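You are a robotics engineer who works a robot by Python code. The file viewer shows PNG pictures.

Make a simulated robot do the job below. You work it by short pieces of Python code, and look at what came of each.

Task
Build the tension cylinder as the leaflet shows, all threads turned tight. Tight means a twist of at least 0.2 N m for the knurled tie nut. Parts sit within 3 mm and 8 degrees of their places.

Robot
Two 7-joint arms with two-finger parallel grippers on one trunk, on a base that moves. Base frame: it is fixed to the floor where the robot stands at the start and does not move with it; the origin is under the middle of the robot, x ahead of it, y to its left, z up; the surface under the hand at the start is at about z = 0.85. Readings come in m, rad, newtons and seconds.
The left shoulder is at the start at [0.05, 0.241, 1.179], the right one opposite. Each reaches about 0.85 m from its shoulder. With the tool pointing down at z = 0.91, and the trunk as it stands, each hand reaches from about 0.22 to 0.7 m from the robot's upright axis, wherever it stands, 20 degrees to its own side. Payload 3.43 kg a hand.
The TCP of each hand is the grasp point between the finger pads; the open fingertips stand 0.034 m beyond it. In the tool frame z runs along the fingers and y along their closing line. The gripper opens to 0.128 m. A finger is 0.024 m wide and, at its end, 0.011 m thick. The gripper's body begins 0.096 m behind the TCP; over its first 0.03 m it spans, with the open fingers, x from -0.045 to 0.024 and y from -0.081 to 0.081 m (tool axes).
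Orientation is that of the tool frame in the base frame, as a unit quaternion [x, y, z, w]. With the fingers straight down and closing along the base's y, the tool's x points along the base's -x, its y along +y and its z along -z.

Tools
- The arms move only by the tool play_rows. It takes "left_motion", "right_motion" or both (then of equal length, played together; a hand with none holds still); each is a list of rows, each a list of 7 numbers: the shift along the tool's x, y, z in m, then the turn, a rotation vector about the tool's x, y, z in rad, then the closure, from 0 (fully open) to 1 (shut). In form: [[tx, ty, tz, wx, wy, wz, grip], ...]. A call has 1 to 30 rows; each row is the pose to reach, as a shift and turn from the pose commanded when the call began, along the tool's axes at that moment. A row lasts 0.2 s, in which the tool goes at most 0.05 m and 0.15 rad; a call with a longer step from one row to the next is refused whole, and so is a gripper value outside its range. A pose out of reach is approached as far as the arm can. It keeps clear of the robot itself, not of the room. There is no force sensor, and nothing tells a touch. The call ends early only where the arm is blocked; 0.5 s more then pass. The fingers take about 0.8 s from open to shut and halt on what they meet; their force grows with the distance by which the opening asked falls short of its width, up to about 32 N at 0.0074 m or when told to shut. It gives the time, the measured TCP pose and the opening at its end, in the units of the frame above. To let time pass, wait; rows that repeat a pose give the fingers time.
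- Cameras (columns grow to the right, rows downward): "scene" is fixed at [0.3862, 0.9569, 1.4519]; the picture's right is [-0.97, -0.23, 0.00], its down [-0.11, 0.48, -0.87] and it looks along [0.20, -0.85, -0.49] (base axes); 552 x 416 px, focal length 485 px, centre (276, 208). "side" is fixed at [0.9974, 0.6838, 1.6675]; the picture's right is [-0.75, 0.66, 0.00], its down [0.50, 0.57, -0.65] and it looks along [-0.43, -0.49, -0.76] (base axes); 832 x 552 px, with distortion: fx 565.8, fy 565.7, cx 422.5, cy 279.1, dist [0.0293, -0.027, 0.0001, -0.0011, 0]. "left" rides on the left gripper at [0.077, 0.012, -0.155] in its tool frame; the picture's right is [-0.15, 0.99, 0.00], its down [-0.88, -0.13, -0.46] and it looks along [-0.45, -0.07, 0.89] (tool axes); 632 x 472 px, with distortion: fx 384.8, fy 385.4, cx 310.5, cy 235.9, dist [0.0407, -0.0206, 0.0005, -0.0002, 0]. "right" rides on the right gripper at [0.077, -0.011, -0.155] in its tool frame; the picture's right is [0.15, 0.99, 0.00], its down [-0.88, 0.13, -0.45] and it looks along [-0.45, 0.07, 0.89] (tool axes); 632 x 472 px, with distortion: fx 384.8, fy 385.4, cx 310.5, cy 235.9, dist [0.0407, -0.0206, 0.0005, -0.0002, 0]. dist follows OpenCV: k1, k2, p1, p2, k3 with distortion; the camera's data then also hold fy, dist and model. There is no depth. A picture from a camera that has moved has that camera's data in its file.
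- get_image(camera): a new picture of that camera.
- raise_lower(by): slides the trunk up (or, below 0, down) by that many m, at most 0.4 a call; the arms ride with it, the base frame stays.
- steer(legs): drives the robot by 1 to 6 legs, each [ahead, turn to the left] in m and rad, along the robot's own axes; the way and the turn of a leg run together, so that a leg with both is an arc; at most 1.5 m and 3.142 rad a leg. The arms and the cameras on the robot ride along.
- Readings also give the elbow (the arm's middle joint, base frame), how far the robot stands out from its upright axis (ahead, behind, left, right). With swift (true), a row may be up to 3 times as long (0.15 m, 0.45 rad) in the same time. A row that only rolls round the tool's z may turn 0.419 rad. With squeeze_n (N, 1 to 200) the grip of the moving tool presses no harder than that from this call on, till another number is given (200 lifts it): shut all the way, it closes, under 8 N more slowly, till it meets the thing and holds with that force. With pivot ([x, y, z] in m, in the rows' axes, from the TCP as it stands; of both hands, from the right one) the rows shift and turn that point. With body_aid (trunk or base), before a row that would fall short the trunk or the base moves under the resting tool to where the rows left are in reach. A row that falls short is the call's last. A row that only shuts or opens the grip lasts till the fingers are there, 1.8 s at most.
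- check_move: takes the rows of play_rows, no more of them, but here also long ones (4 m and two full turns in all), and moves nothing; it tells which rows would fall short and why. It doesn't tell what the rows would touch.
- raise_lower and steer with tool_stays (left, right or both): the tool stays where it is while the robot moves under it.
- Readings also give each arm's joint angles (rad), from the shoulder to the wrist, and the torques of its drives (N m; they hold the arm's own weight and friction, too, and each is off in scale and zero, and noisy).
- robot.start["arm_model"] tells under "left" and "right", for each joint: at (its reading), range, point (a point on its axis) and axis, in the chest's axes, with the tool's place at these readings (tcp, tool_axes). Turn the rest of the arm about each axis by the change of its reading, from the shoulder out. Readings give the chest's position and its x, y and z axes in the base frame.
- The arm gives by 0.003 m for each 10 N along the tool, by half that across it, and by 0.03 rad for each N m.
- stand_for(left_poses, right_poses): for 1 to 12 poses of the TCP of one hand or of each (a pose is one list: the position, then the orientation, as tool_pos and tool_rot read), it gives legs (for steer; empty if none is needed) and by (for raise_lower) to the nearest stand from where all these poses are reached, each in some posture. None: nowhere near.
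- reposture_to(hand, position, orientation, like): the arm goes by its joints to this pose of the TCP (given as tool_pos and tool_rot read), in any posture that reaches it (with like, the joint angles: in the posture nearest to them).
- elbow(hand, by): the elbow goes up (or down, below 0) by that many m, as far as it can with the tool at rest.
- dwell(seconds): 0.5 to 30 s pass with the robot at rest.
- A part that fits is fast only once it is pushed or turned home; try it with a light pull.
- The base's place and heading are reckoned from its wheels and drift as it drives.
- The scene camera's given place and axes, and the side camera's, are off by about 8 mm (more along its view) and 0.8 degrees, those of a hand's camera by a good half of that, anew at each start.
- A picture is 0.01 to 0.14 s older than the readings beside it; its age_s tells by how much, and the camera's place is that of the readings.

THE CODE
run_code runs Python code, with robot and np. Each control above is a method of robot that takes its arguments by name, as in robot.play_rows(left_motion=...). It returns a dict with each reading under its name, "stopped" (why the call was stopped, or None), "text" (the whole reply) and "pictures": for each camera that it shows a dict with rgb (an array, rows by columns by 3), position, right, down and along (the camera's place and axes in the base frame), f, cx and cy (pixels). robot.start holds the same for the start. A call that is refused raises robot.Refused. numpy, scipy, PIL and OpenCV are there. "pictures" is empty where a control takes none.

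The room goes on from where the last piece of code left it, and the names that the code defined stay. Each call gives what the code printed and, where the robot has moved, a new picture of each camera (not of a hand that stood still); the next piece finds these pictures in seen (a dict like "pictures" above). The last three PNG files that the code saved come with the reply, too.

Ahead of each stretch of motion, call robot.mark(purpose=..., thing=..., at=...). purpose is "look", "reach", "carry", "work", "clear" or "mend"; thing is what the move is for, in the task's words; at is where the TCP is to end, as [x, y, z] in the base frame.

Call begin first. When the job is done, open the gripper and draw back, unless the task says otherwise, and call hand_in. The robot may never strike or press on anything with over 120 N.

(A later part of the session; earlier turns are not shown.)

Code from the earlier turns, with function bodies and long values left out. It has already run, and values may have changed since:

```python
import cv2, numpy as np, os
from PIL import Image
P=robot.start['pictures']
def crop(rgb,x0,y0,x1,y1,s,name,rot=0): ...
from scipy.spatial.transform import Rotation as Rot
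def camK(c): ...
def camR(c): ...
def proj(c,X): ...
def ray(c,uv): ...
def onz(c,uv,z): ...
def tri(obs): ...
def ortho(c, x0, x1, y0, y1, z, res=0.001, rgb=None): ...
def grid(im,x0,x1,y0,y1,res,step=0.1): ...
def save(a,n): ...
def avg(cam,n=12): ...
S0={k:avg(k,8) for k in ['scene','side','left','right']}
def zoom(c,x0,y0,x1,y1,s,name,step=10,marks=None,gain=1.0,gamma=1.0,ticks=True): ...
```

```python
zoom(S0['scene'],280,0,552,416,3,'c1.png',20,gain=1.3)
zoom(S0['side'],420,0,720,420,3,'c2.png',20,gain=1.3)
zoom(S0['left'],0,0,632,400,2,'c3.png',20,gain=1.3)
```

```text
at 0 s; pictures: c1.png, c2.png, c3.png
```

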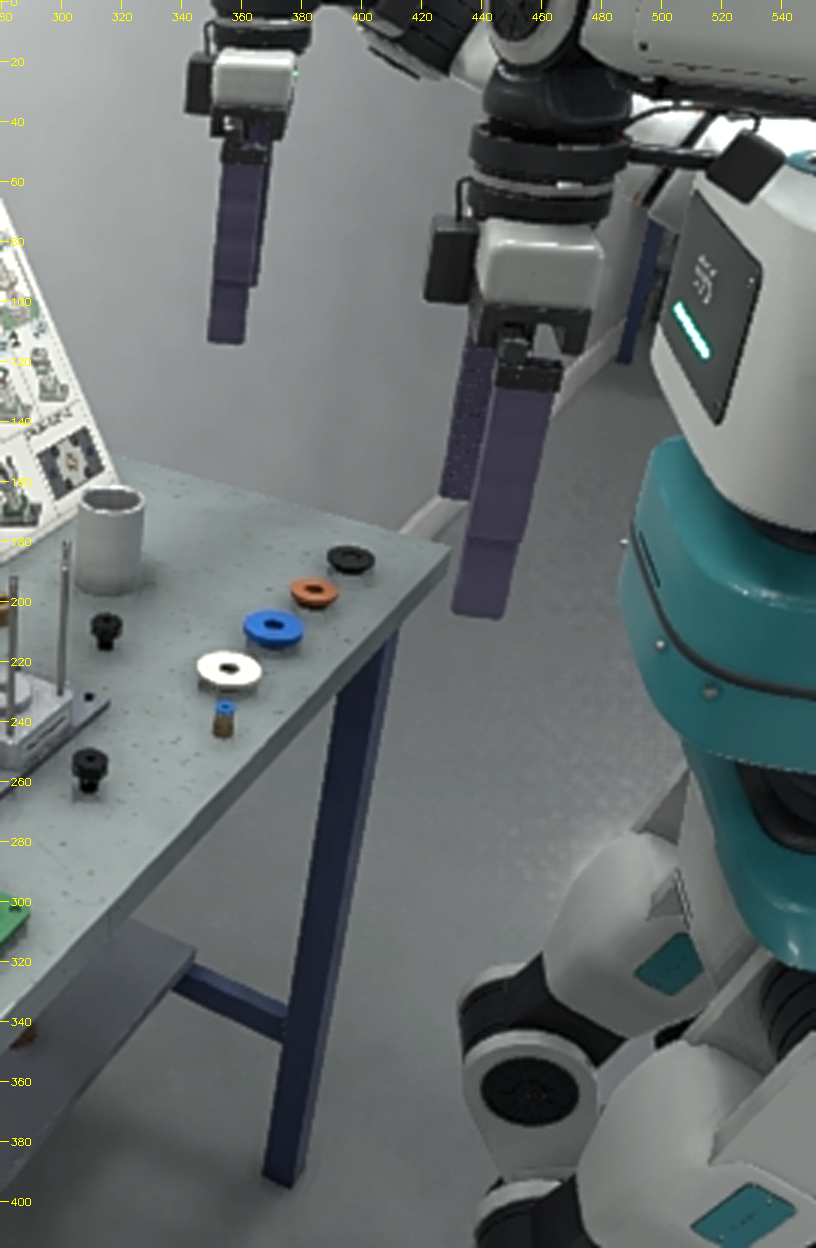

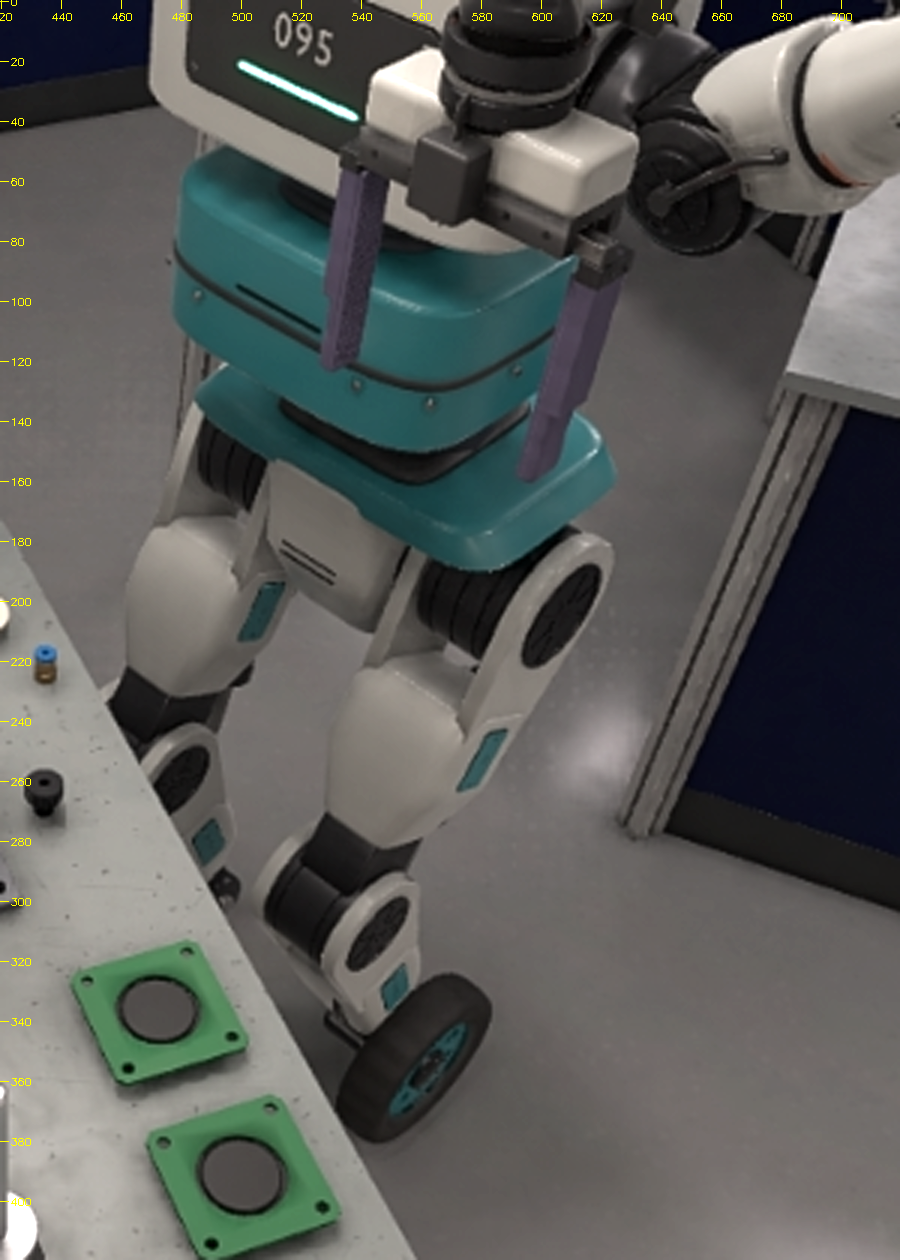

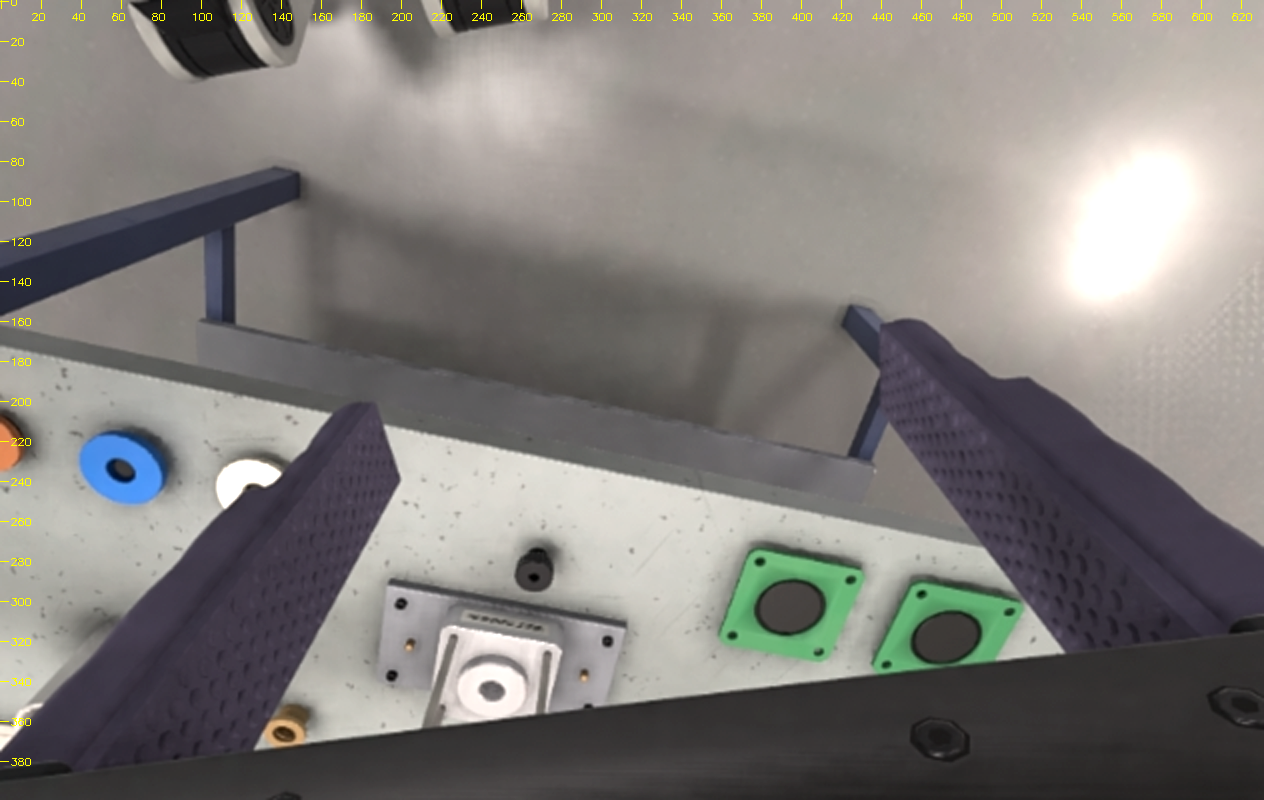

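```python
sc,sd,L0,R0=S0['scene'],S0['side'],S0['left'],S0['right']
print('shelf',tri([(sc,(344.5,317)),(L0,(99,160))]))
print('rknee hub',tri([(sc,(456,363)),(sd,(480,257)),(L0,(141,12))]))
print('hip screw',tri([(sc,(499.5,214.5)),(sd,(538.5,127.5))]))
print('hip screw',tri([(sc,(487.5,180)),(sd,(485.5,97.5))]))
print('leg foot',tri([(sc,(376,395)),(L0,(148,86))]))
print('table corner',tri([(sc,(430,182)),(sd,(391,120))]))
AM=robot.start['arm_model']
def fk(h,q,full=False):
    m=AM[h]; R=np.eye(3); p=np.zeros(3); pts=[];axs=[]
    for i in range(7):
        a=np.array(m['axis'][i]);a/=np.linalg.norm(a); o=np.array(m['point'][i])
        pts.append(R@o+p); axs.append(R@a)
        Ri=Rot.from_rotvec(a*(q[i]-m['at'][i])).as_matrix()
        p=R@(o-Ri@o)+p; R=R@Ri
    T=np.array(m['tool_axes']).T
    u,s,vt=np.linalg.svd(T);T=u@vt
    if full: return R@np.array(m['tcp'])+p,R@T,np.array(pts),np.array(axs)
    return R@np.array(m['tcp'])+p,R@T
for h in ['left','right']:
    p,R,pts,ax=fk(h,AM[h]['at'],True)
    print(h,p,np.linalg.norm(pts[3]-pts[1]),np.linalg.norm(pts[5]-pts[3]))
    q=np.array(AM[h]['at']);
    for e in [0.035,0.2,0.3,0.5,0.8,1.2,2.5]:
        q[3]=e; p,R,pts,ax=fk(h,q,True); print(e,np.linalg.norm(pts[5]-pts[1]))
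TH=np.radians(-21.4)
def uv2xy(u,v): return np.array([u*np.cos(TH)-v*np.sin(TH),u*np.sin(TH)+v*np.cos(TH)])
def xy2uv(x,y): return np.array([x*np.cos(TH)+y*np.sin(TH),-x*np.sin(TH)+y*np.cos(TH)])
obs0={'fitA':[(sc,(354.5,235)),(sd,(434.5,217)),(R0,(420,106))],
'fitB':[(sc,(123.5,229)),(sd,(245.5,391.5))],
'nutA':[(sc,(309.7,252.3)),(sd,(434,260.5)),(L0,(266.5,288.5)),(R0,(475,187))],
'nutB':[(sc,(315,207)),(R0,(316.5,181))],
'nutC':[(sc,(163,215.5)),(sd,(253,340.5))],
'nutD':[(sc,(106.5,303.5)),(sd,(383,459.5))],
'white':[(sc,(356,222)),(sd,(411,203.5)),(R0,(356,97.5))],
'blue':[(sc,(370.7,207.5)),(sd,(399.3,180.3)),(R0,(294,58)),(L0,(60,234))],
'orange':[(sc,(384,196)),(sd,(388.7,160)),(R0,(226,15))],
'black':[(sc,(396.5,185)),(sd,(378.7,141))],
'red':[(sc,(224.3,235.5)),(sd,(338,306.5)),(R0,(398,305))],
'yellow':[(sc,(216,269)),(sd,(390.5,341.5))],
'bush':[(sc,(279,199.5)),(sd,(321.7,231)),(R0,(291,244))],
'barrel':[(sc,(317,166)),(sd,(322.5,170))],
'cap':[(sc,(86.5,267.5)),(sd,(310,457.5))],
'rod':[(sc,(150.3,239)),(sd,(416.5,363.5))],
'gasA':[(sc,(260,305.5)),(sd,(472.5,336)),(L0,(394.5,303)),(R0,(575.5,245))],
'gasB':[(sc,(218,344)),(sd,(500.5,391.5)),(L0,(472.5,318.5))],
'boss':[(sc,(279,229)),(sd,(389.5,260.3)),(L0,(245.5,345)),(R0,(428,245))],
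'studL':[(sc,(261.5,253.5)),(sd,(400,294.5)),(L0,(292,338))],
'studR':[(sd,(380.5,247.5)),(L0,(204.5,323)),(R0,(382,212))],
}
for k,o in obs0.items():
    X,e=tri(o); print(k,X.round(4),xy2uv(*X[:2]).round(3),e)
```

```text
shelf (array([ 0.43315235, -0.35806664,  0.2820573 ]), [array([3.9, 2.6]), array([-0.3,  6.1])])
rknee hub (array([ 0.1267977 , -0.055472  ,  0.46003287]), [array([1.2, 0. ]), array([-0.6, -0.1]), array([1.2, 0.9])])
hip screw (array([0.1573089 , 0.08991197, 0.99187403]), [array([-1. ,  1.4]), array([ 0.3, -1.6])])
hip screw (array([ 0.15850751, -0.06131911,  0.99215986]), [array([-1. ,  1.4]), array([ 0.3, -1.7])])
leg foot (array([ 0.28993834, -0.26775366,  0.02894239]), [array([5.2, 2.5]), array([0.5, 6.8])])
table corner (array([ 0.25190163, -0.28131743,  0.8697118 ]), [array([-1.2,  1.8]), array([ 0.3, -2.4])])
left [ 0.2874  0.2377 -0.0389] 0.310567883078724 0.3006851176895857
0.035 0.6105479324657536
0.2 0.610890239137364
0.3 0.6090747723059002
0.5 0.600886289838662
0.8 0.5773915317493543
1.2 0.5260346182793568
2.5 0.23050131978981206
right [ 0.4362 -0.0591 -0.0129] 0.310647275861225 0.3006703344196098
0.035 0.6106173596648733
0.2 0.6109512600982638
0.3 0.6091305028935367
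0.5 0.6009310586190545
0.8 0.5774191157405881
1.2 0.526038525527791
2.5 0.23043439449928158
fitA [0.417  0.0582 0.8837] [0.367 0.206] [array([2.3, 3.3]), array([-0.7, -3. ]), array([-1. ,  7.4])]
fitB [0.9087 0.1733 0.9026] [0.783 0.493] [array([-1.9,  1.9]), array([-0.1, -3.7])]
nutA [0.4965 0.1481 0.8811] [0.408 0.319] [array([3.9, 5.5]), array([ 0.4, -2.4]), array([-0.6,  6.3]), array([-2.2,  4.6])]
nutB [ 0.5165 -0.0417  0.8902] [0.496 0.15 ] [array([3.4, 1.5]), array([-1.4,  7.3])]
nutC [0.852  0.0973 0.9008] [0.758 0.401] [array([-1.5,  1.7]), array([-0. , -3.1])]
nutD [0.8192 0.3962 0.9003] [0.618 0.668] [array([-1.9,  1.8]), array([-0.3, -3.1])]
white [ 0.4195 -0.0116  0.8753] [0.395 0.142] [array([2.1, 3.1]), array([-0.3, -3.1]), array([-0.9,  7.5])]
blue [ 0.3869 -0.0865  0.873 ] [0.392 0.061] [array([3.5, 4.4]), array([ 0.5, -2.6]), array([-2.4,  3.8]), array([1. , 7.7])]
orange [ 0.3622 -0.1555  0.8768] [ 0.394 -0.013] [array([1.8, 2.4]), array([-0.1, -2.9]), array([0.2, 8.7])]
black [ 0.3402 -0.2179  0.8823] [ 0.396 -0.079] [array([-1.1,  1.5]), array([ 0.2, -2.1])]
red [0.6956 0.1082 0.8694] [0.608 0.355] [array([2.6, 4.6]), array([-0.8, -2.7]), array([-0.4,  6.8])]
yellow [0.6775 0.2381 0.883 ] [0.544 0.469] [array([-1.5,  1.8]), array([-0.1, -2.7])]
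bush [ 0.611  -0.0606  0.8814] [0.591 0.167] [array([2.2, 4.2]), array([-0.3, -3. ]), array([-1.1,  7.4])]
barrel [ 0.5412 -0.141   0.9489] [0.555 0.066] [array([-1.3,  1.9]), array([ 0.1, -2.9])]
cap [0.8956 0.332  0.9165] [0.713 0.636] [array([-2.5,  2.2]), array([-0.3, -4.3])]
rod [0.7326 0.37   1.0279] [0.547 0.612] [array([-1.8,  2. ]), array([-0.2, -3.2])]
gasA [0.5578 0.3144 0.8669] [0.405 0.496] [array([4.3, 6.8]), array([ 0. , -2.2]), array([-1. ,  7.5]), array([-0.9,  2.5])]
gasB [0.6015 0.4212 0.8679] [0.406 0.612] [array([3.7, 7.2]), array([-0.3, -2. ]), array([-0.9,  8.7])]
boss [0.5711 0.1066 0.9005] [0.493 0.308] [array([3.4, 5.7]), array([ 0.2, -2.2]), array([-0.3,  6.7]), array([-1.9,  3.4])]
studL [0.5964 0.164  0.8724] [0.495 0.37 ] [array([2.8, 5.8]), array([-0.5, -1.9]), array([-1.1,  8.2])]
studR [0.5454 0.0482 0.8645] [0.49  0.244] [array([1.4, 0.4]), array([0.2, 1.3]), array([-1.8, -0.2])]
at 0 s; pictures: none, as the robot has not moved
```

```python
import time
print('cabinet foot',onz(sd,(632,278),0.0), 'top corner',onz(sd,(682,126),0.85))
def Rdown(yaw,lean=0.0,roll=0.0):
    # yaw: direction the hand camera looks toward (tool -x); lean>0: fingertips point forward (toward yaw)
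    R=np.array([[-1,0,0],[0,1,0],[0,0,-1.]])
    return Rot.from_euler('z',yaw).as_matrix()@Rot.from_euler('y',-lean).as_matrix()@Rot.from_euler('x',roll).as_matrix()@R
def pose_l(p,R): return list(map(float,p))+list(map(float,Rot.from_matrix(R).as_quat()))
def test_stand(u0,v0,dl,lst):
    out={}
    for name,h,u,v,z,yaw,lean in lst:
        d=np.array([u-u0,v-v0]); c,s=np.cos(dl),np.sin(dl)
        x=c*d[0]+s*d[1]; y=-s*d[0]+c*d[1]
        ps=pose_l([x,y,z],Rdown(np.radians(yaw)-dl,np.radians(lean)))
        r=robot.stand_for(**{h+'_poses':[ps]})
        out[name]=r
    return out
r=test_stand(0.08,0.31,0,[('fitB','left',0.785,0.49,0.895,0,0),('fitA','right',0.367,0.206,0.895,0,0)])
for k,v in r.items(): print(k,{a:b for a,b in v.items() if a!='pictures'})
```

```text
cabinet foot [-5.71292394e-01  1.34537074e-01  2.22044605e-16] top corner [-0.28391109  0.20039932  0.85      ]
fitB {'stopped': None, 'text': 'legs: [[0.15, 0.0], [0.0, -0.262]]\nby: 0.0', 'legs': [[0.15, 0.0], [0.0, -0.262]], 'by': 0.0}
fitA {'stopped': None, 'text': 'legs: []\nby: 0.0', 'legs': [], 'by': 0.0}
at 0 s; pictures: scene, side
```

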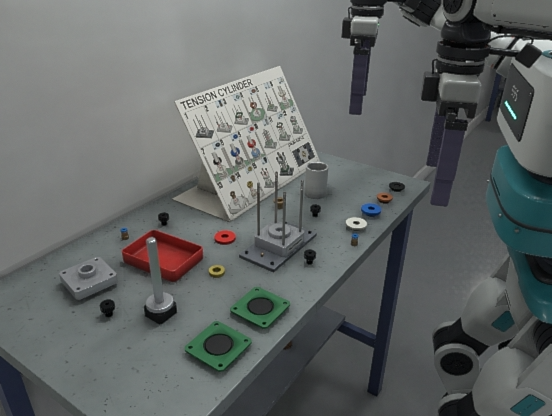

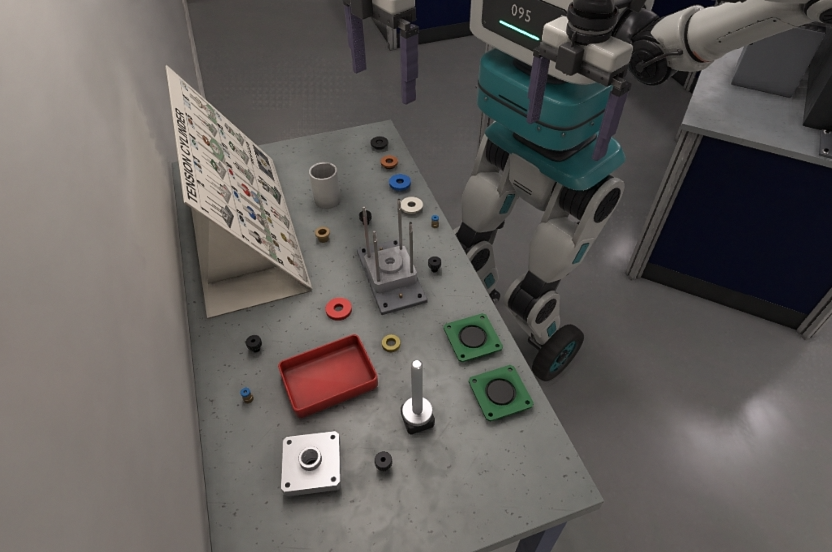

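```python
lst=[('fitB20','left',0.785,0.49,0.89,0,20),('fitB30','left',0.785,0.49,0.89,0,30),
('nutC10','left',0.756,0.40,0.90,-15,10),('nutC20','left',0.756,0.40,0.90,-15,20),('nutC30','left',0.756,0.40,0.90,-15,30),
('cap','left',0.713,0.636,0.90,10,0),('gasA','left',0.405,0.496,0.89,0,0),('gasB','left',0.406,0.612,0.89,0,0),
('gasAhi','left',0.405,0.496,1.0,0,0),('gasBhi','left',0.406,0.612,1.0,0,0),
('asmL','left',0.493,0.308,0.92,0,0),('asmLhi','left',0.493,0.308,1.15,0,0),
('fitA','right',0.367,0.206,0.89,0,0),('white','right',0.395,0.142,0.89,0,0),('blue','right',0.392,0.061,0.89,0,0),('orange','right',0.394,-0.013,0.89,0,0),('black','right',0.396,-0.085,0.89,0,0),
('nutA','right',0.408,0.319,0.90,0,0),('bush','right',0.59,0.167,0.9,0,0),('asmR','right',0.493,0.308,0.92,0,0),('asmRhi','right',0.493,0.308,1.15,0,0)]
t0=time.time()
for u0,v0,dl in [(0.08,0.31,0),(0.10,0.28,0),(0.09,0.26,-5),(0.09,0.22,-10)]:
    r=test_stand(u0,v0,np.radians(dl),lst)
    print(u0,v0,dl,{k:(v['legs'],v['by']) for k,v in r.items() if v['legs'] or v['by']},time.time()-t0)
```

```text
0.08 0.31 0 {'fitB20': ([[0.15, 0.0]], 0.0), 'fitB30': ([[0.075, 0.0]], 0.0), 'nutC10': ([[0.15, 0.0]], 0.0), 'nutC20': ([[0.075, 0.0]], 0.0), 'nutC30': ([[0.075, 0.0]], 0.0), 'cap': ([[0.15, 0.0]], 0.0), 'asmL': ([[0.0, -1.571], [0.075, 0.0], [0.0, 1.571]], 0.0), 'asmLhi': ([[0.0, -1.571], [0.075, 0.0], [0.0, 1.571]], 0.0)} 4.976546287536621
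0.1 0.28 0 {'fitB20': ([[0.075, 0.0]], 0.0), 'fitB30': ([[0.075, 0.0]], 0.0), 'nutC10': ([[0.15, 0.0]], 0.0), 'nutC20': ([[0.075, 0.0]], 0.0), 'nutC30': ([[0.075, 0.0]], 0.0), 'cap': ([[0.0, 0.785], [0.1061, 0.0], [0.0, -0.785]], 0.0), 'asmL': ([[0.0, -1.571], [-0.075, 0.0], [0.0, 1.571]], 0.0)} 9.724689960479736
0.09 0.26 -5 {'fitB20': ([[0.075, 0.0]], 0.0), 'fitB30': ([[0.075, 0.0]], 0.0), 'nutC10': ([[0.075, 0.0]], 0.0), 'nutC20': ([[0.075, 0.0]], 0.0), 'cap': ([[0.0, 0.785], [0.1061, 0.0], [0.0, -0.785]], 0.0), 'bush': ([[0.0, -1.571], [-0.075, 0.0], [0.0, 1.571]], 0.0), 'asmRhi': ([[0.0, -1.571], [-0.075, 0.0], [0.0, 1.571]], 0.0)} 14.925519704818726
0.09 0.22 -10 {'fitB20': ([[0.075, 0.0]], 0.0), 'fitB30': ([], -0.1), 'nutC10': ([[0.075, 0.0]], 0.0), 'nutC20': ([[0.075, 0.0]], 0.0), 'cap': ([[0.0, 0.785], [0.1061, 0.0], [0.0, -0.785]], 0.0), 'nutA': ([[0.0, -1.571], [-0.075, 0.0], [0.0, 1.571]], 0.0), 'bush': ([[0.075, 0.0]], 0.0), 'asmR': ([[0.0, -1.571], [-0.075, 0.0], [0.0, 1.571]], 0.0), 'asmRhi': ([[0.0, 0.785], [0.1061, 0.0], [0.0, -0.785]], 0.0)} 19.265263319015503
at 0 s; pictures: scene, side
```

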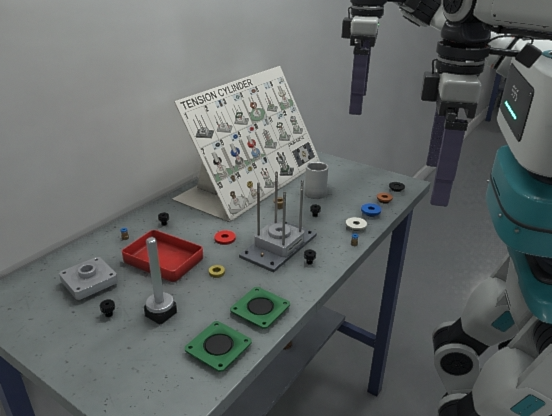

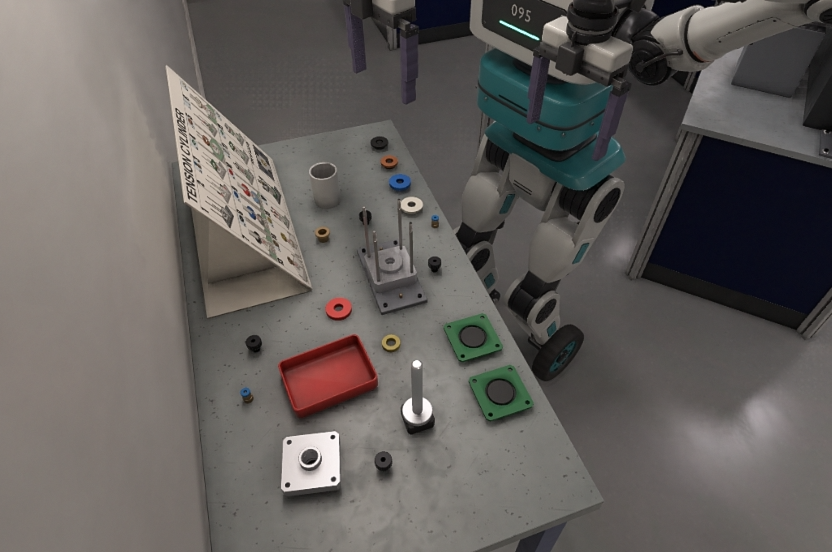

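```python
def ony(c,uv,y):
    v=ray(c,uv); return c['position']+v*(y-c['position'][1])/v[1]
def onx(c,uv,x):
    v=ray(c,uv); return c['position']+v*(x-c['position'][0])/v[0]
print('hip hub',onx(sd,(607,204),0.0),onx(sd,(607,204),-0.03),'wheel hub',onx(sd,(563,352),0.0))
print('pelvis front-left',tri([(sd,(578,186)),(sc,(545,320))]))
print('pelvis corners',[onz(sd,p,0.82).round(3) for p in [(578,188),(625,160),(484,133)]])
state={k:robot.start[k] for k in robot.start if k not in('pictures','text','arm_model')}
def cur(h): return np.array(state[h+'_tool_pos'],float),Rot.from_quat(state[h+'_tool_rot']).as_matrix()
def row(p0,R0_,p,R,g): return list(map(float,R0_.T@(np.array(p)-p0)))+list(map(float,Rot.from_matrix(R0_.T@R).as_rotvec()))+[float(g)]
def test2(u0,v0,dl,lst):
    for name,h,u,v,z,yaw,lean in lst:
        d=np.array([u-u0,v-v0]); c,s=np.cos(dl),np.sin(dl)
        x=c*d[0]+s*d[1]; y=-s*d[0]+c*d[1]
        p0,R0_=cur(h)
        R=Rdown(np.radians(yaw)-dl,np.radians(lean))
        r=robot.check_move(**{h+'_motion':[row(p0,R0_,[x,y,z],R,0)]})
        print(name,round(x,3),round(y,3),r['text'].replace('\n',' | ')[:300])
test2(0.10,0.30,np.radians(-3),lst+[('fitB10','left',0.785,0.49,0.89,0,10),('nutC0','left',0.756,0.40,0.90,-15,0)])
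```

```text
hip hub [0.         0.21102226 0.76777553] [-0.03        0.19680196  0.74071343] wheel hub [1.11022302e-16 2.25263797e-01 1.54019837e-01]
pelvis front-left (array([0.04396081, 0.14914767, 0.808518  ]), [array([ 0. , -0.1]), array([-0.1,  0.1])])
pelvis corners [array([0.063, 0.161, 0.82 ]), array([-0.104,  0.17 ,  0.82 ]), array([ 0.071, -0.133,  0.82 ])]
fitB20 0.674 0.226 left hand would fall short: row 1 (row 1: joint 1, 2 at its end (1 is at the shoulder); short by 0.102 m and 0.07 rad; another posture of the arm reaches the last pose; with body_aid the robot looks for a place from which the rows are in reach)
fitB30 0.674 0.226 left hand would fall short: row 1 (row 1: joint 1, 2 at its end (1 is at the shoulder); short by 0.077 m and 0.087 rad; another posture of the arm reaches the last pose; with body_aid the robot looks for a place from which the rows are in reach)
nutC10 0.65 0.134 left hand would fall short: row 1 (row 1: joint 1, 2 at its end (1 is at the shoulder); short by 0.161 m and 0.087 rad; another posture of the arm reaches the last pose; with body_aid the robot looks for a place from which the rows are in reach)
nutC20 0.65 0.134 left hand would fall short: row 1 (row 1: joint 1, 2 at its end (1 is at the shoulder); short by 0.132 m and 0.122 rad; another posture of the arm reaches the last pose; with body_aid the robot looks for a place from which the rows are in reach)
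nutC30 0.65 0.134 left hand would fall short: row 1 (row 1: joint 1, 2 at its end (1 is at the shoulder); short by 0.106 m and 0.122 rad; another posture of the arm reaches the last pose; with body_aid the robot looks for a place from which the rows are in reach)
cap 0.595 0.368 left hand would fall short: row 1 (row 1: joint 1, 2 at its end (1 is at the shoulder); short by 0.028 m and 0.017 rad; another posture of the arm reaches the last pose; with body_aid the robot looks for a place from which the rows are in reach)
gasA 0.294 0.212 every row is in reach
gasB 0.289 0.328 every row is in reach
gasAhi 0.294 0.212 every row is in reach
gasBhi 0.289 0.328 every row is in reach
asmL 0.392 0.029 left hand would fall short: row 1 (row 1: joint 1, 2 at its end (1 is at the shoulder); short by 0.116 m and 0.017 rad; the last pose is in reach with the trunk moved by 0.05 m; with body_aid the robot looks for a place from which the rows are in reach)
asmLhi 0.392 0.029 left hand would fall short: row 1 (row 1: joint 2 at its end (1 is at the shoulder); short by 0.089 m and 0.017 rad; another posture of the arm reaches the last pose; with body_aid the robot looks for a place from which the rows are in reach)
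fitA 0.272 -0.08 every row is in reach
white 0.303 -0.142 every row is in reach
blue 0.304 -0.223 every row is in reach
orange 0.31 -0.297 every row is in reach
black 0.316 -0.369 every row is in reach
nutA 0.307 0.035 every row is in reach
bush 0.496 -0.107 every row is in reach
asmR 0.392 0.029 every row is in reach
asmRhi 0.392 0.029 every row is in reach
fitB10 0.674 0.226 left hand would fall short: row 1 (row 1: joint 1, 2 at its end (1 is at the shoulder); short by 0.13 m and 0.052 rad; another posture of the arm reaches the last pose; with body_aid the robot looks for a place from which the rows are in reach)
nutC0 0.65 0.134 left hand would fall short: row 1 (row 1: joint 1, 2 at its end (1 is at the shoulder); short by 0.187 m and 0.087 rad; another posture of the arm reaches the last pose; with body_aid the robot looks for a place from which the rows are in reach)
at 0 s; pictures: scene, side
```

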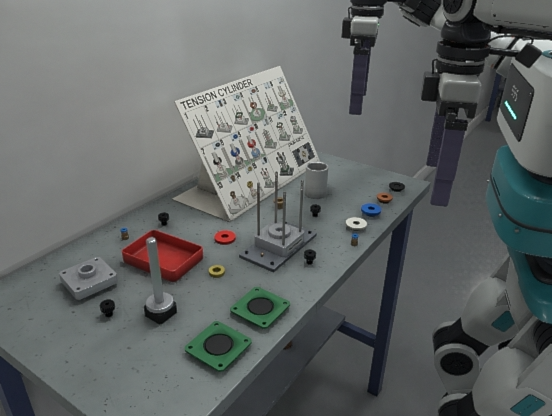

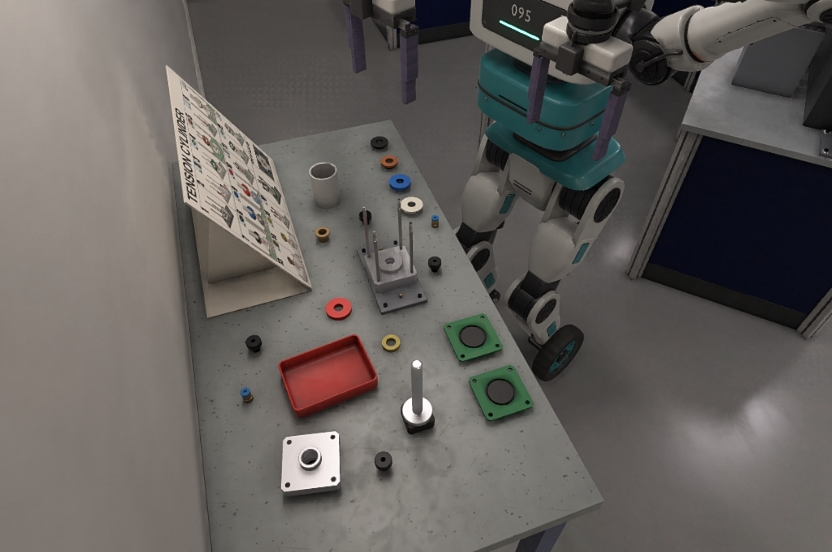

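```python
def upd(r):
    for k in r:
        if k not in('pictures','text'): state[k]=r[k]
    if r.get('stopped'): print('STOPPED:',r['stopped'])
    return r
xy=uv2xy(0.10,0.30); hd=np.radians(-24.4)
tcp=xy+Rot.from_euler('z',hd).apply([0.4357,-0.0592,0])[:2]
robot.mark(purpose='reach',thing='tension cylinder parts',at=[float(tcp[0]),float(tcp[1]),1.165])
r=upd(robot.steer(legs=[[0,float(np.radians(68.6))],[0.205,0],[0.154,float(np.radians(-93))]]))
print(r['text']); print(xy2uv(*state['robot x, y, heading'][:2]),np.degrees(state['robot x, y, heading'][2]))
```

```text
t: 8.9
left_tool_pos: [0.5656, 0.321, 1.1399]
left_tool_rot: [0.225, 0.974, 0.0, 0.0]
left_gripper_width: 0.128
left_joint angles: [-0.185, 2.244, 0.761, 2.215, -0.754, 1.518, -2.189]
left_joint torques: [5.31, 4.95, 4.32, -4.85, -0.01, 0.05, 0.02]
left_elbow: [0.5015, 0.613, 1.3755]
right_tool_pos: [0.5687, -0.0115, 1.1661]
right_tool_rot: [0.227, 0.974, 0.001, 0.0]
right_gripper_width: 0.1281
right_joint angles: [1.99, 0.321, -1.422, 1.457, -1.19, 1.878, -1.915]
right_joint torques: [12.4, -0.01, 5.27, -2.32, 0.01, -0.16, 0.14]
right_elbow: [0.3503, -0.1957, 1.3035]
trunk travel left (down, up): [-0.35, 0.051]
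robot x, y, heading: [0.2059, 0.2314, -0.459]
stands out: [0.482, 0.28, 0.546, 0.384]
chest position: [0.2007, 0.2343, 1.1795]
chest axes: [[0.8975, -0.4409, -0.0001], [0.4409, 0.8975, 0.0002], [0.0, -0.0002, 1.0]]
[0.1072719  0.29057445] -26.298762796504786
at 9 s; pictures: scene, right, left, side
```

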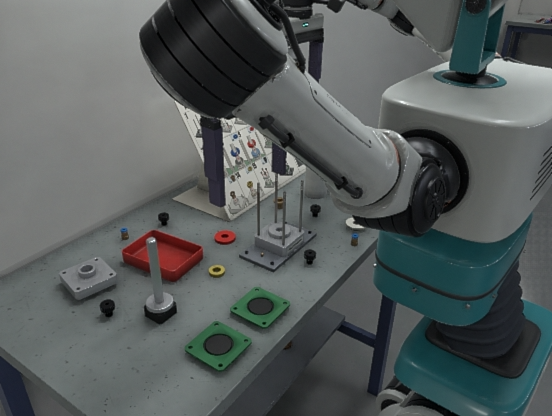

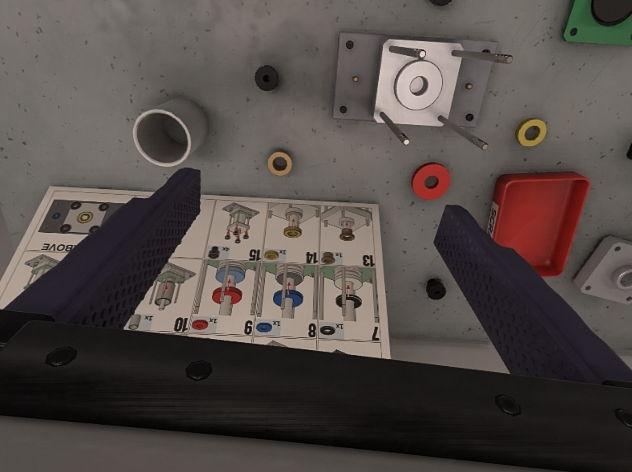

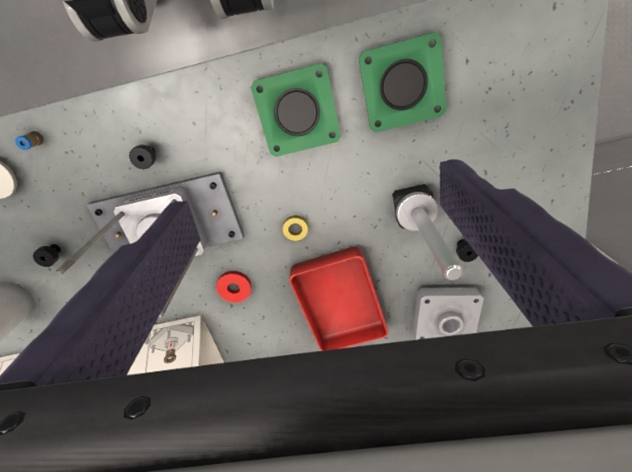

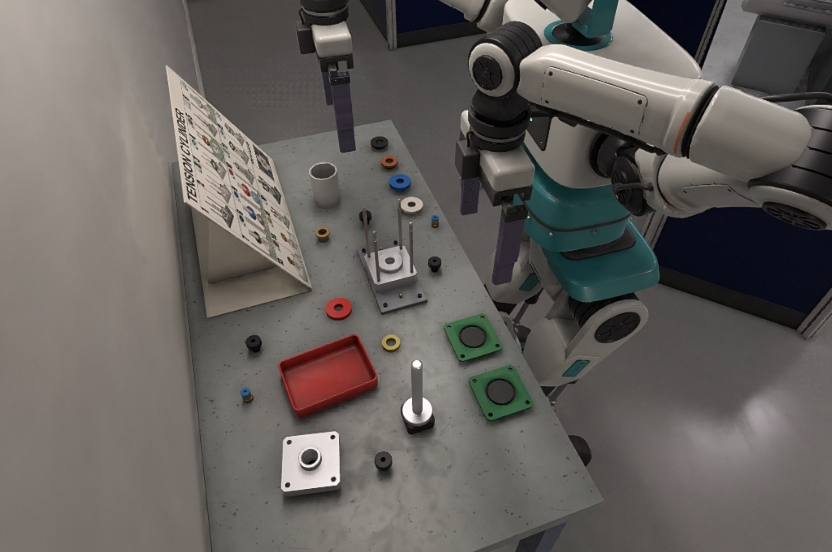

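```python
from scipy.spatial.transform import Slerp
VIEWS={}
def snap(name,cams,n=6):
    for k in cams:
        c=avg(k,n)
        if k in('left','right'):
            c['tool_p'],c['tool_R']=cur(k); c['w']=state[k+'_gripper_width']
        c['cam']=k
        VIEWS[name+'_'+k]=c
snap('v1',['left','right','scene','side'])
for k in S0:
    c=S0[k]; c['cam']=k
    if k in('left','right'):
        c['tool_p']=np.array(robot.start[k+'_tool_pos']); c['tool_R']=Rot.from_quat(robot.start[k+'_tool_rot']).as_matrix(); c['w']=0.128
    VIEWS['v0_'+k]=c
CMD={h:cur(h) for h in('left','right')}
GRIP={'left':0.0,'right':0.0}
def W(u,v,z): return np.r_[uv2xy(u,v),z]
def UV(p): return np.r_[xy2uv(p[0],p[1]),p[2]]
def RT(yaw=0,lean=0,roll=0): return Rdown(TH+np.radians(yaw),np.radians(lean),np.radians(roll))
def wid2g(w): return float(np.clip(1-w/0.128,0,1))
def plan(h,wps,v=0.035,w=0.11,blend=0.03,start=None,n=None,acc=2.0):
    """wps: list of (p,R,g[,speed]); returns list of absolute (p,R,g) per row; rounded corners, eased ends"""
    p0,R0_=start if start is not None else CMD[h]
    P=[np.array(p0,float)];Rs=[R0_];G=[GRIP[h]];V=[]
    for wp in wps:
        P.append(np.array(wp[0],float) if wp[0] is not None else P[-1]);Rs.append(wp[1] if wp[1] is not None else Rs[-1]);G.append(G[-1] if len(wp)<3 or wp[2] is None else wp[2]);V.append(wp[3] if len(wp)>3 else v)
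    P=np.array(P);G=np.array(G)
    d=[max(np.linalg.norm(P[i+1]-P[i])/V[i],Rot.from_matrix(Rs[i].T@Rs[i+1]).magnitude()/w,1e-3) for i in range(len(V))]
    T=np.r_[0,np.cumsum(d)]
    sl=Slerp(T,Rot.from_matrix(np.array(Rs)))
    win=acc
    N=int(np.ceil(T[-1]+win-1e-6)) if n is None else n
    out=[]
    for k in range(1,N+1):
        t=k/N*(T[-1]+win)
        ts=np.clip(np.linspace(t-win,t,21),0,T[-1])
        p=np.array([np.interp(ts,T,P[:,j]).mean() for j in range(3)])
        out.append((p,sl(ts).mean().as_matrix(),float(np.interp(min(t,T[-1]),T,G))))
    out[-1]=(P[-1],Rs[-1],float(G[-1]))
    return out
def rows_of(h,seq): 
    p0,R0_=CMD[h]; return [row(p0,R0_,p,R,np.clip(g,0,1)) for p,R,g in seq]
def check(**seqs):
    r=robot.check_move(**{h+'_motion':rows_of(h,s if len(s)<=30 else [s[int(i)] for i in np.linspace(0,len(s)-1,30).round()]) for h,s in seqs.items()})
    return r['text']
def play(squeeze=None,quiet=False,**seqs):
    n=max(len(s) for s in seqs.values())
    seqs={h:list(s)+[s[-1]]*(n-len(s)) for h,s in seqs.items()}
    for i in range(0,n,30):
        kw={h+'_motion':rows_of(h,s[i:i+30]) for h,s in seqs.items()}
        if squeeze is not None: kw['squeeze_n']=squeeze
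        r=upd(robot.play_rows(**kw))
        for h,s in seqs.items():
            e=s[i:i+30][-1]; CMD[h]=(np.array(e[0]),e[1]); GRIP[h]=e[2]
        if r['stopped']:
            print(r['text'])
            for h in seqs: CMD[h]=cur(h)
            break
    if not quiet:
        for h in seqs: rep(h)
    return r
def rep(h):
    p,R=cur(h)
    print(h,'uvz',UV(p).round(4),'err mm',((UV(p)-UV(CMD[h][0]))*1000).round(1),'rot err',(Rot.from_matrix(R@CMD[h][1].T).as_rotvec()*1000).round(1),'w',state[h+'_gripper_width'],'q',state[h+'_joint angles'],'tau',state[h+'_joint torques'],'t',state['t'])
def mark(purpose,thing,p): robot.mark(purpose=purpose,thing=thing,at=[float(x) for x in p])
MOUNT={}
for h in('left','right'):
    c=VIEWS['v1_'+h]; MOUNT[h]=(c['tool_R'].T@(c['position']-c['tool_p']),camR(c)@c['tool_R'])
    print(h,MOUNT[h])
def vcam(h,p,R):
    c=dict(VIEWS['v1_'+h]); c['position']=p+R@MOUNT[h][0]; Rc=MOUNT[h][1]@R.T; c['right'],c['down'],c['along']=Rc; return c
LF=np.array([W(0.644,0.297,0.862),W(0.644,-0.11,0.862),W(0.785,-0.11,1.13),W(0.785,0.3,1.13)])
for u,v,z,yaw,lean in [(0.585,0.10,1.134,0,33),(0.58,0.10,1.15,0,35),(0.575,0.11,1.15,-5,36),(0.57,0.11,1.15,-5,40)]:
    c=vcam('right',W(u,v,z),RT(yaw,lean)); print(proj(c,LF).round().tolist())
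```

```text
left (array([ 0.08018098,  0.01016168, -0.155     ]), array([[-1.47432619e-01,  9.89072084e-01, -1.87415900e-04],
       [-8.80252296e-01, -1.31298174e-01, -4.55978821e-01],
       [-4.51020530e-01, -6.70611784e-02,  8.89990607e-01]]))
right (array([ 0.07782107, -0.01159548, -0.15628757]), array([[ 1.46965600e-01,  9.89141597e-01, -1.14455639e-04],
       [-8.79943400e-01,  1.30688197e-01, -4.56749612e-01],
       [-4.51775083e-01,  6.72271954e-02,  8.89595289e-01]]))
[[528.0, 47.0], [93.0, -29.0], [40.0, 313.0], [496.0, 364.0]]
[[528.0, 30.0], [98.0, -45.0], [54.0, 289.0], [490.0, 340.0]]
[[534.0, 12.0], [102.0, -25.0], [77.0, 294.0], [505.0, 335.0]]
[[545.0, -6.0], [99.0, -46.0], [84.0, 280.0], [501.0, 321.0]]
at 9 s; pictures: none, as the robot has not moved
```

```python
r=robot.get_image(camera='left'); print(r['text']); print(r.keys())
print(VIEWS['v1_left']['position'],r['pictures']['left']['position'])
for u,v,z,yaw,lean in [(0.575,0.11,1.135,-8,30),(0.565,0.11,1.13,-8,33),(0.555,0.11,1.125,-8,34),(0.55,0.11,1.12,-8,36)]:
    c=vcam('right',W(u,v,z),RT(yaw,lean)); print(proj(c,LF).round().tolist())
```

```text
taken
dict_keys(['stopped', 'text', 'taken', 'pictures'])
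[0.498  0.3653 1.2949] [0.498  0.3653 1.2949]
[[528.0, 45.0], [113.0, 33.0], [79.0, 340.0], [529.0, 372.0]]
[[533.0, 43.0], [113.0, 28.0], [87.0, 335.0], [522.0, 369.0]]
[[532.0, 51.0], [115.0, 36.0], [92.0, 338.0], [518.0, 373.0]]
[[536.0, 49.0], [114.0, 32.0], [96.0, 336.0], [515.0, 371.0]]
at 9 s; pictures: none, as the robot has not moved
```

```python
for h in('left','right'):
    c=VIEWS['v0_'+h]; MOUNT[h]=(c['tool_R'].T@(c['position']-c['tool_p']),camR(c)@c['tool_R'])
    print(h,MOUNT[h])
def toolfrom(c,h):
    R=camR(c).T@MOUNT[h][1]; return c['position']-R@MOUNT[h][0],R
for h in('left','right'):
    print(h,toolfrom(VIEWS['v1_'+h],h)[0],cur(h)[0], Rot.from_matrix(toolfrom(VIEWS['v1_'+h],h)[1]@cur(h)[1].T).as_rotvec())
    CMD[h]=toolfrom(VIEWS['v1_'+h],h)
pl=W(0.56,0.11,1.14)
s=plan('right',[(pl,RT(-8,34),0.0)])
print(len(s),check(right=s))
mark('look','leaflet',pl)
r=play(right=s)
snap('v2',['right'],10)
print(toolfrom(VIEWS['v2_right'],'right')[0],cur('right')[0])
Image.fromarray(VIEWS['v2_right']['rgb'][:380]).rotate(180).resize((632*2+316,950),Image.LANCZOS).save('c1.png')
```

```text
left (array([ 0.0778638,  0.012368 , -0.1560318]), array([[-0.14685333,  0.98915395,  0.00292758],
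       [-0.88093305, -0.12943924, -0.45519495],
       [-0.44987894, -0.0694259 ,  0.89038698]]))
right (array([ 0.07508605, -0.0114    , -0.15705049]), array([[ 0.14564661,  0.98933601, -0.00114609],
       [-0.88063106,  0.12911535, -0.45587077],
       [-0.45086139,  0.06740531,  0.89004524]]))
left [0.56291158 0.32031879 1.13893578] [0.5656 0.321  1.1399] [ 0.00207066 -0.0024874  -0.00058382]
right [ 0.56628935 -0.01056993  1.16541259] [ 0.5687 -0.0115  1.1661] [-0.00128495 -0.00062673  0.00133082]
8 every row is in reach
right uvz [0.5615 0.1095 1.1412] err mm [ 1.5 -0.5  1.2] rot err [ 1.7 -0.8  1.9] w 0.1281 q [2.058, 0.7, -1.559, 2.065, -1.676, 1.588, -1.731] tau [9.8, -1.32, 5.02, -3.01, -0.6, -0.17, 0.17] t 10.9
[ 0.56251499 -0.10223664  1.13840163] [ 0.5628 -0.1029  1.1412]
at 11 s; pictures: scene, right, side, c1.png
```

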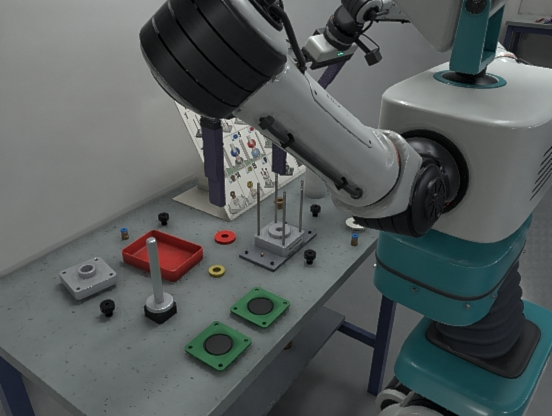

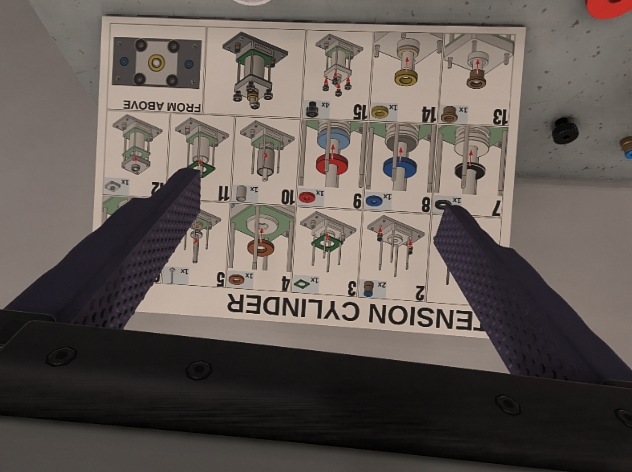

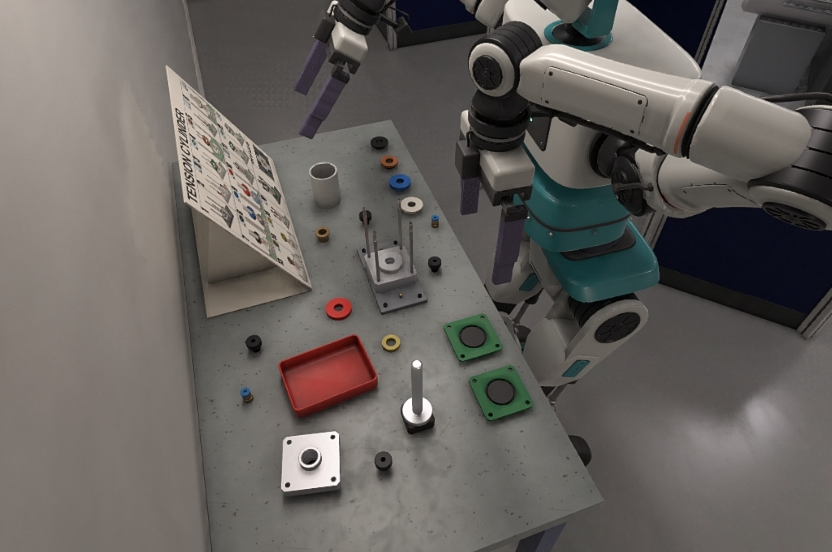

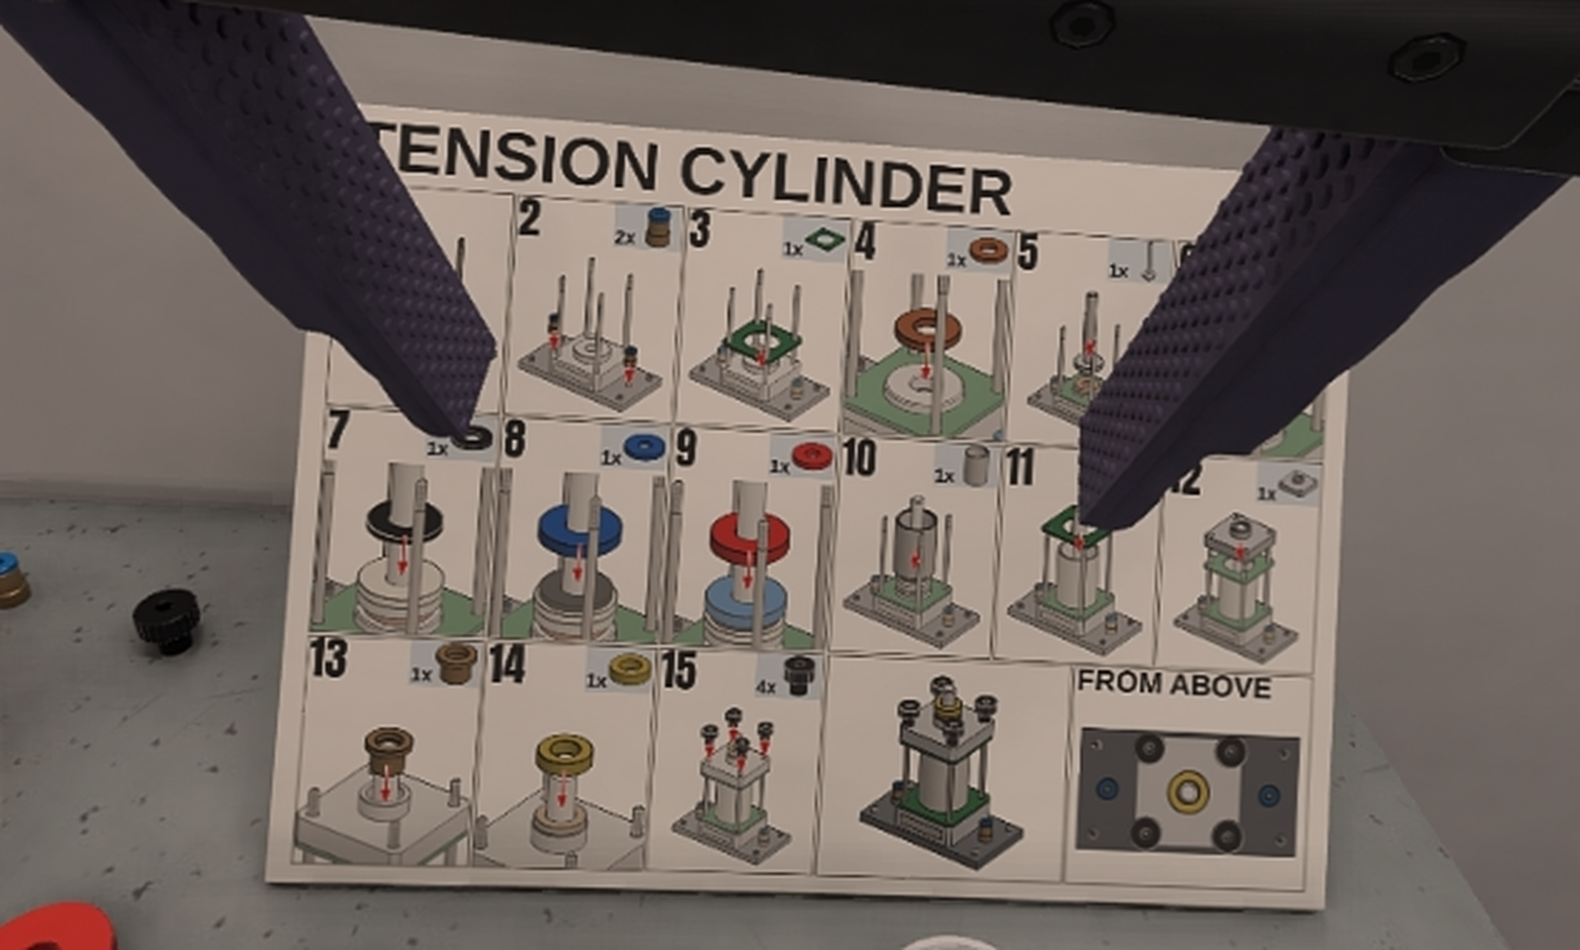

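```python
def rectify(c,quad,Wd,Hd):
    K,d=camK(c)
    q=cv2.undistortPoints(np.array(quad,float).reshape(-1,1,2),K,d).reshape(-1,2)
    H=cv2.getPerspectiveTransform(np.float32([[0,0],[Wd,0],[Wd,Hd],[0,Hd]]),np.float32(q))
    g=np.stack(np.meshgrid(np.arange(Wd),np.arange(Hd)),-1).reshape(-1,1,2).astype(np.float32)
    n=cv2.perspectiveTransform(g,H).reshape(-1,2)
    uv=proj(c,c['position']+np.c_[n,np.ones(len(n))]@camR(c)).reshape(Hd,Wd,2).astype(np.float32)
    return cv2.remap(c['rgb'],uv[...,0],uv[...,1],cv2.INTER_LANCZOS4)
a=rectify(VIEWS['v2_right'],[(501,340),(88,308),(101.5,15.5),(525.5,27)],2800,2100)
a=np.clip(a*1.35,0,255).astype(np.uint8)
save(a[250:1500,450:2350],'c1.png'); save(a[1400:2100,50:1450],'c2.png'); save(a[850:2100,1350:2780],'c3.png')
```

```text
at 11 s; pictures: c1.png, c2.png, c3.png
```

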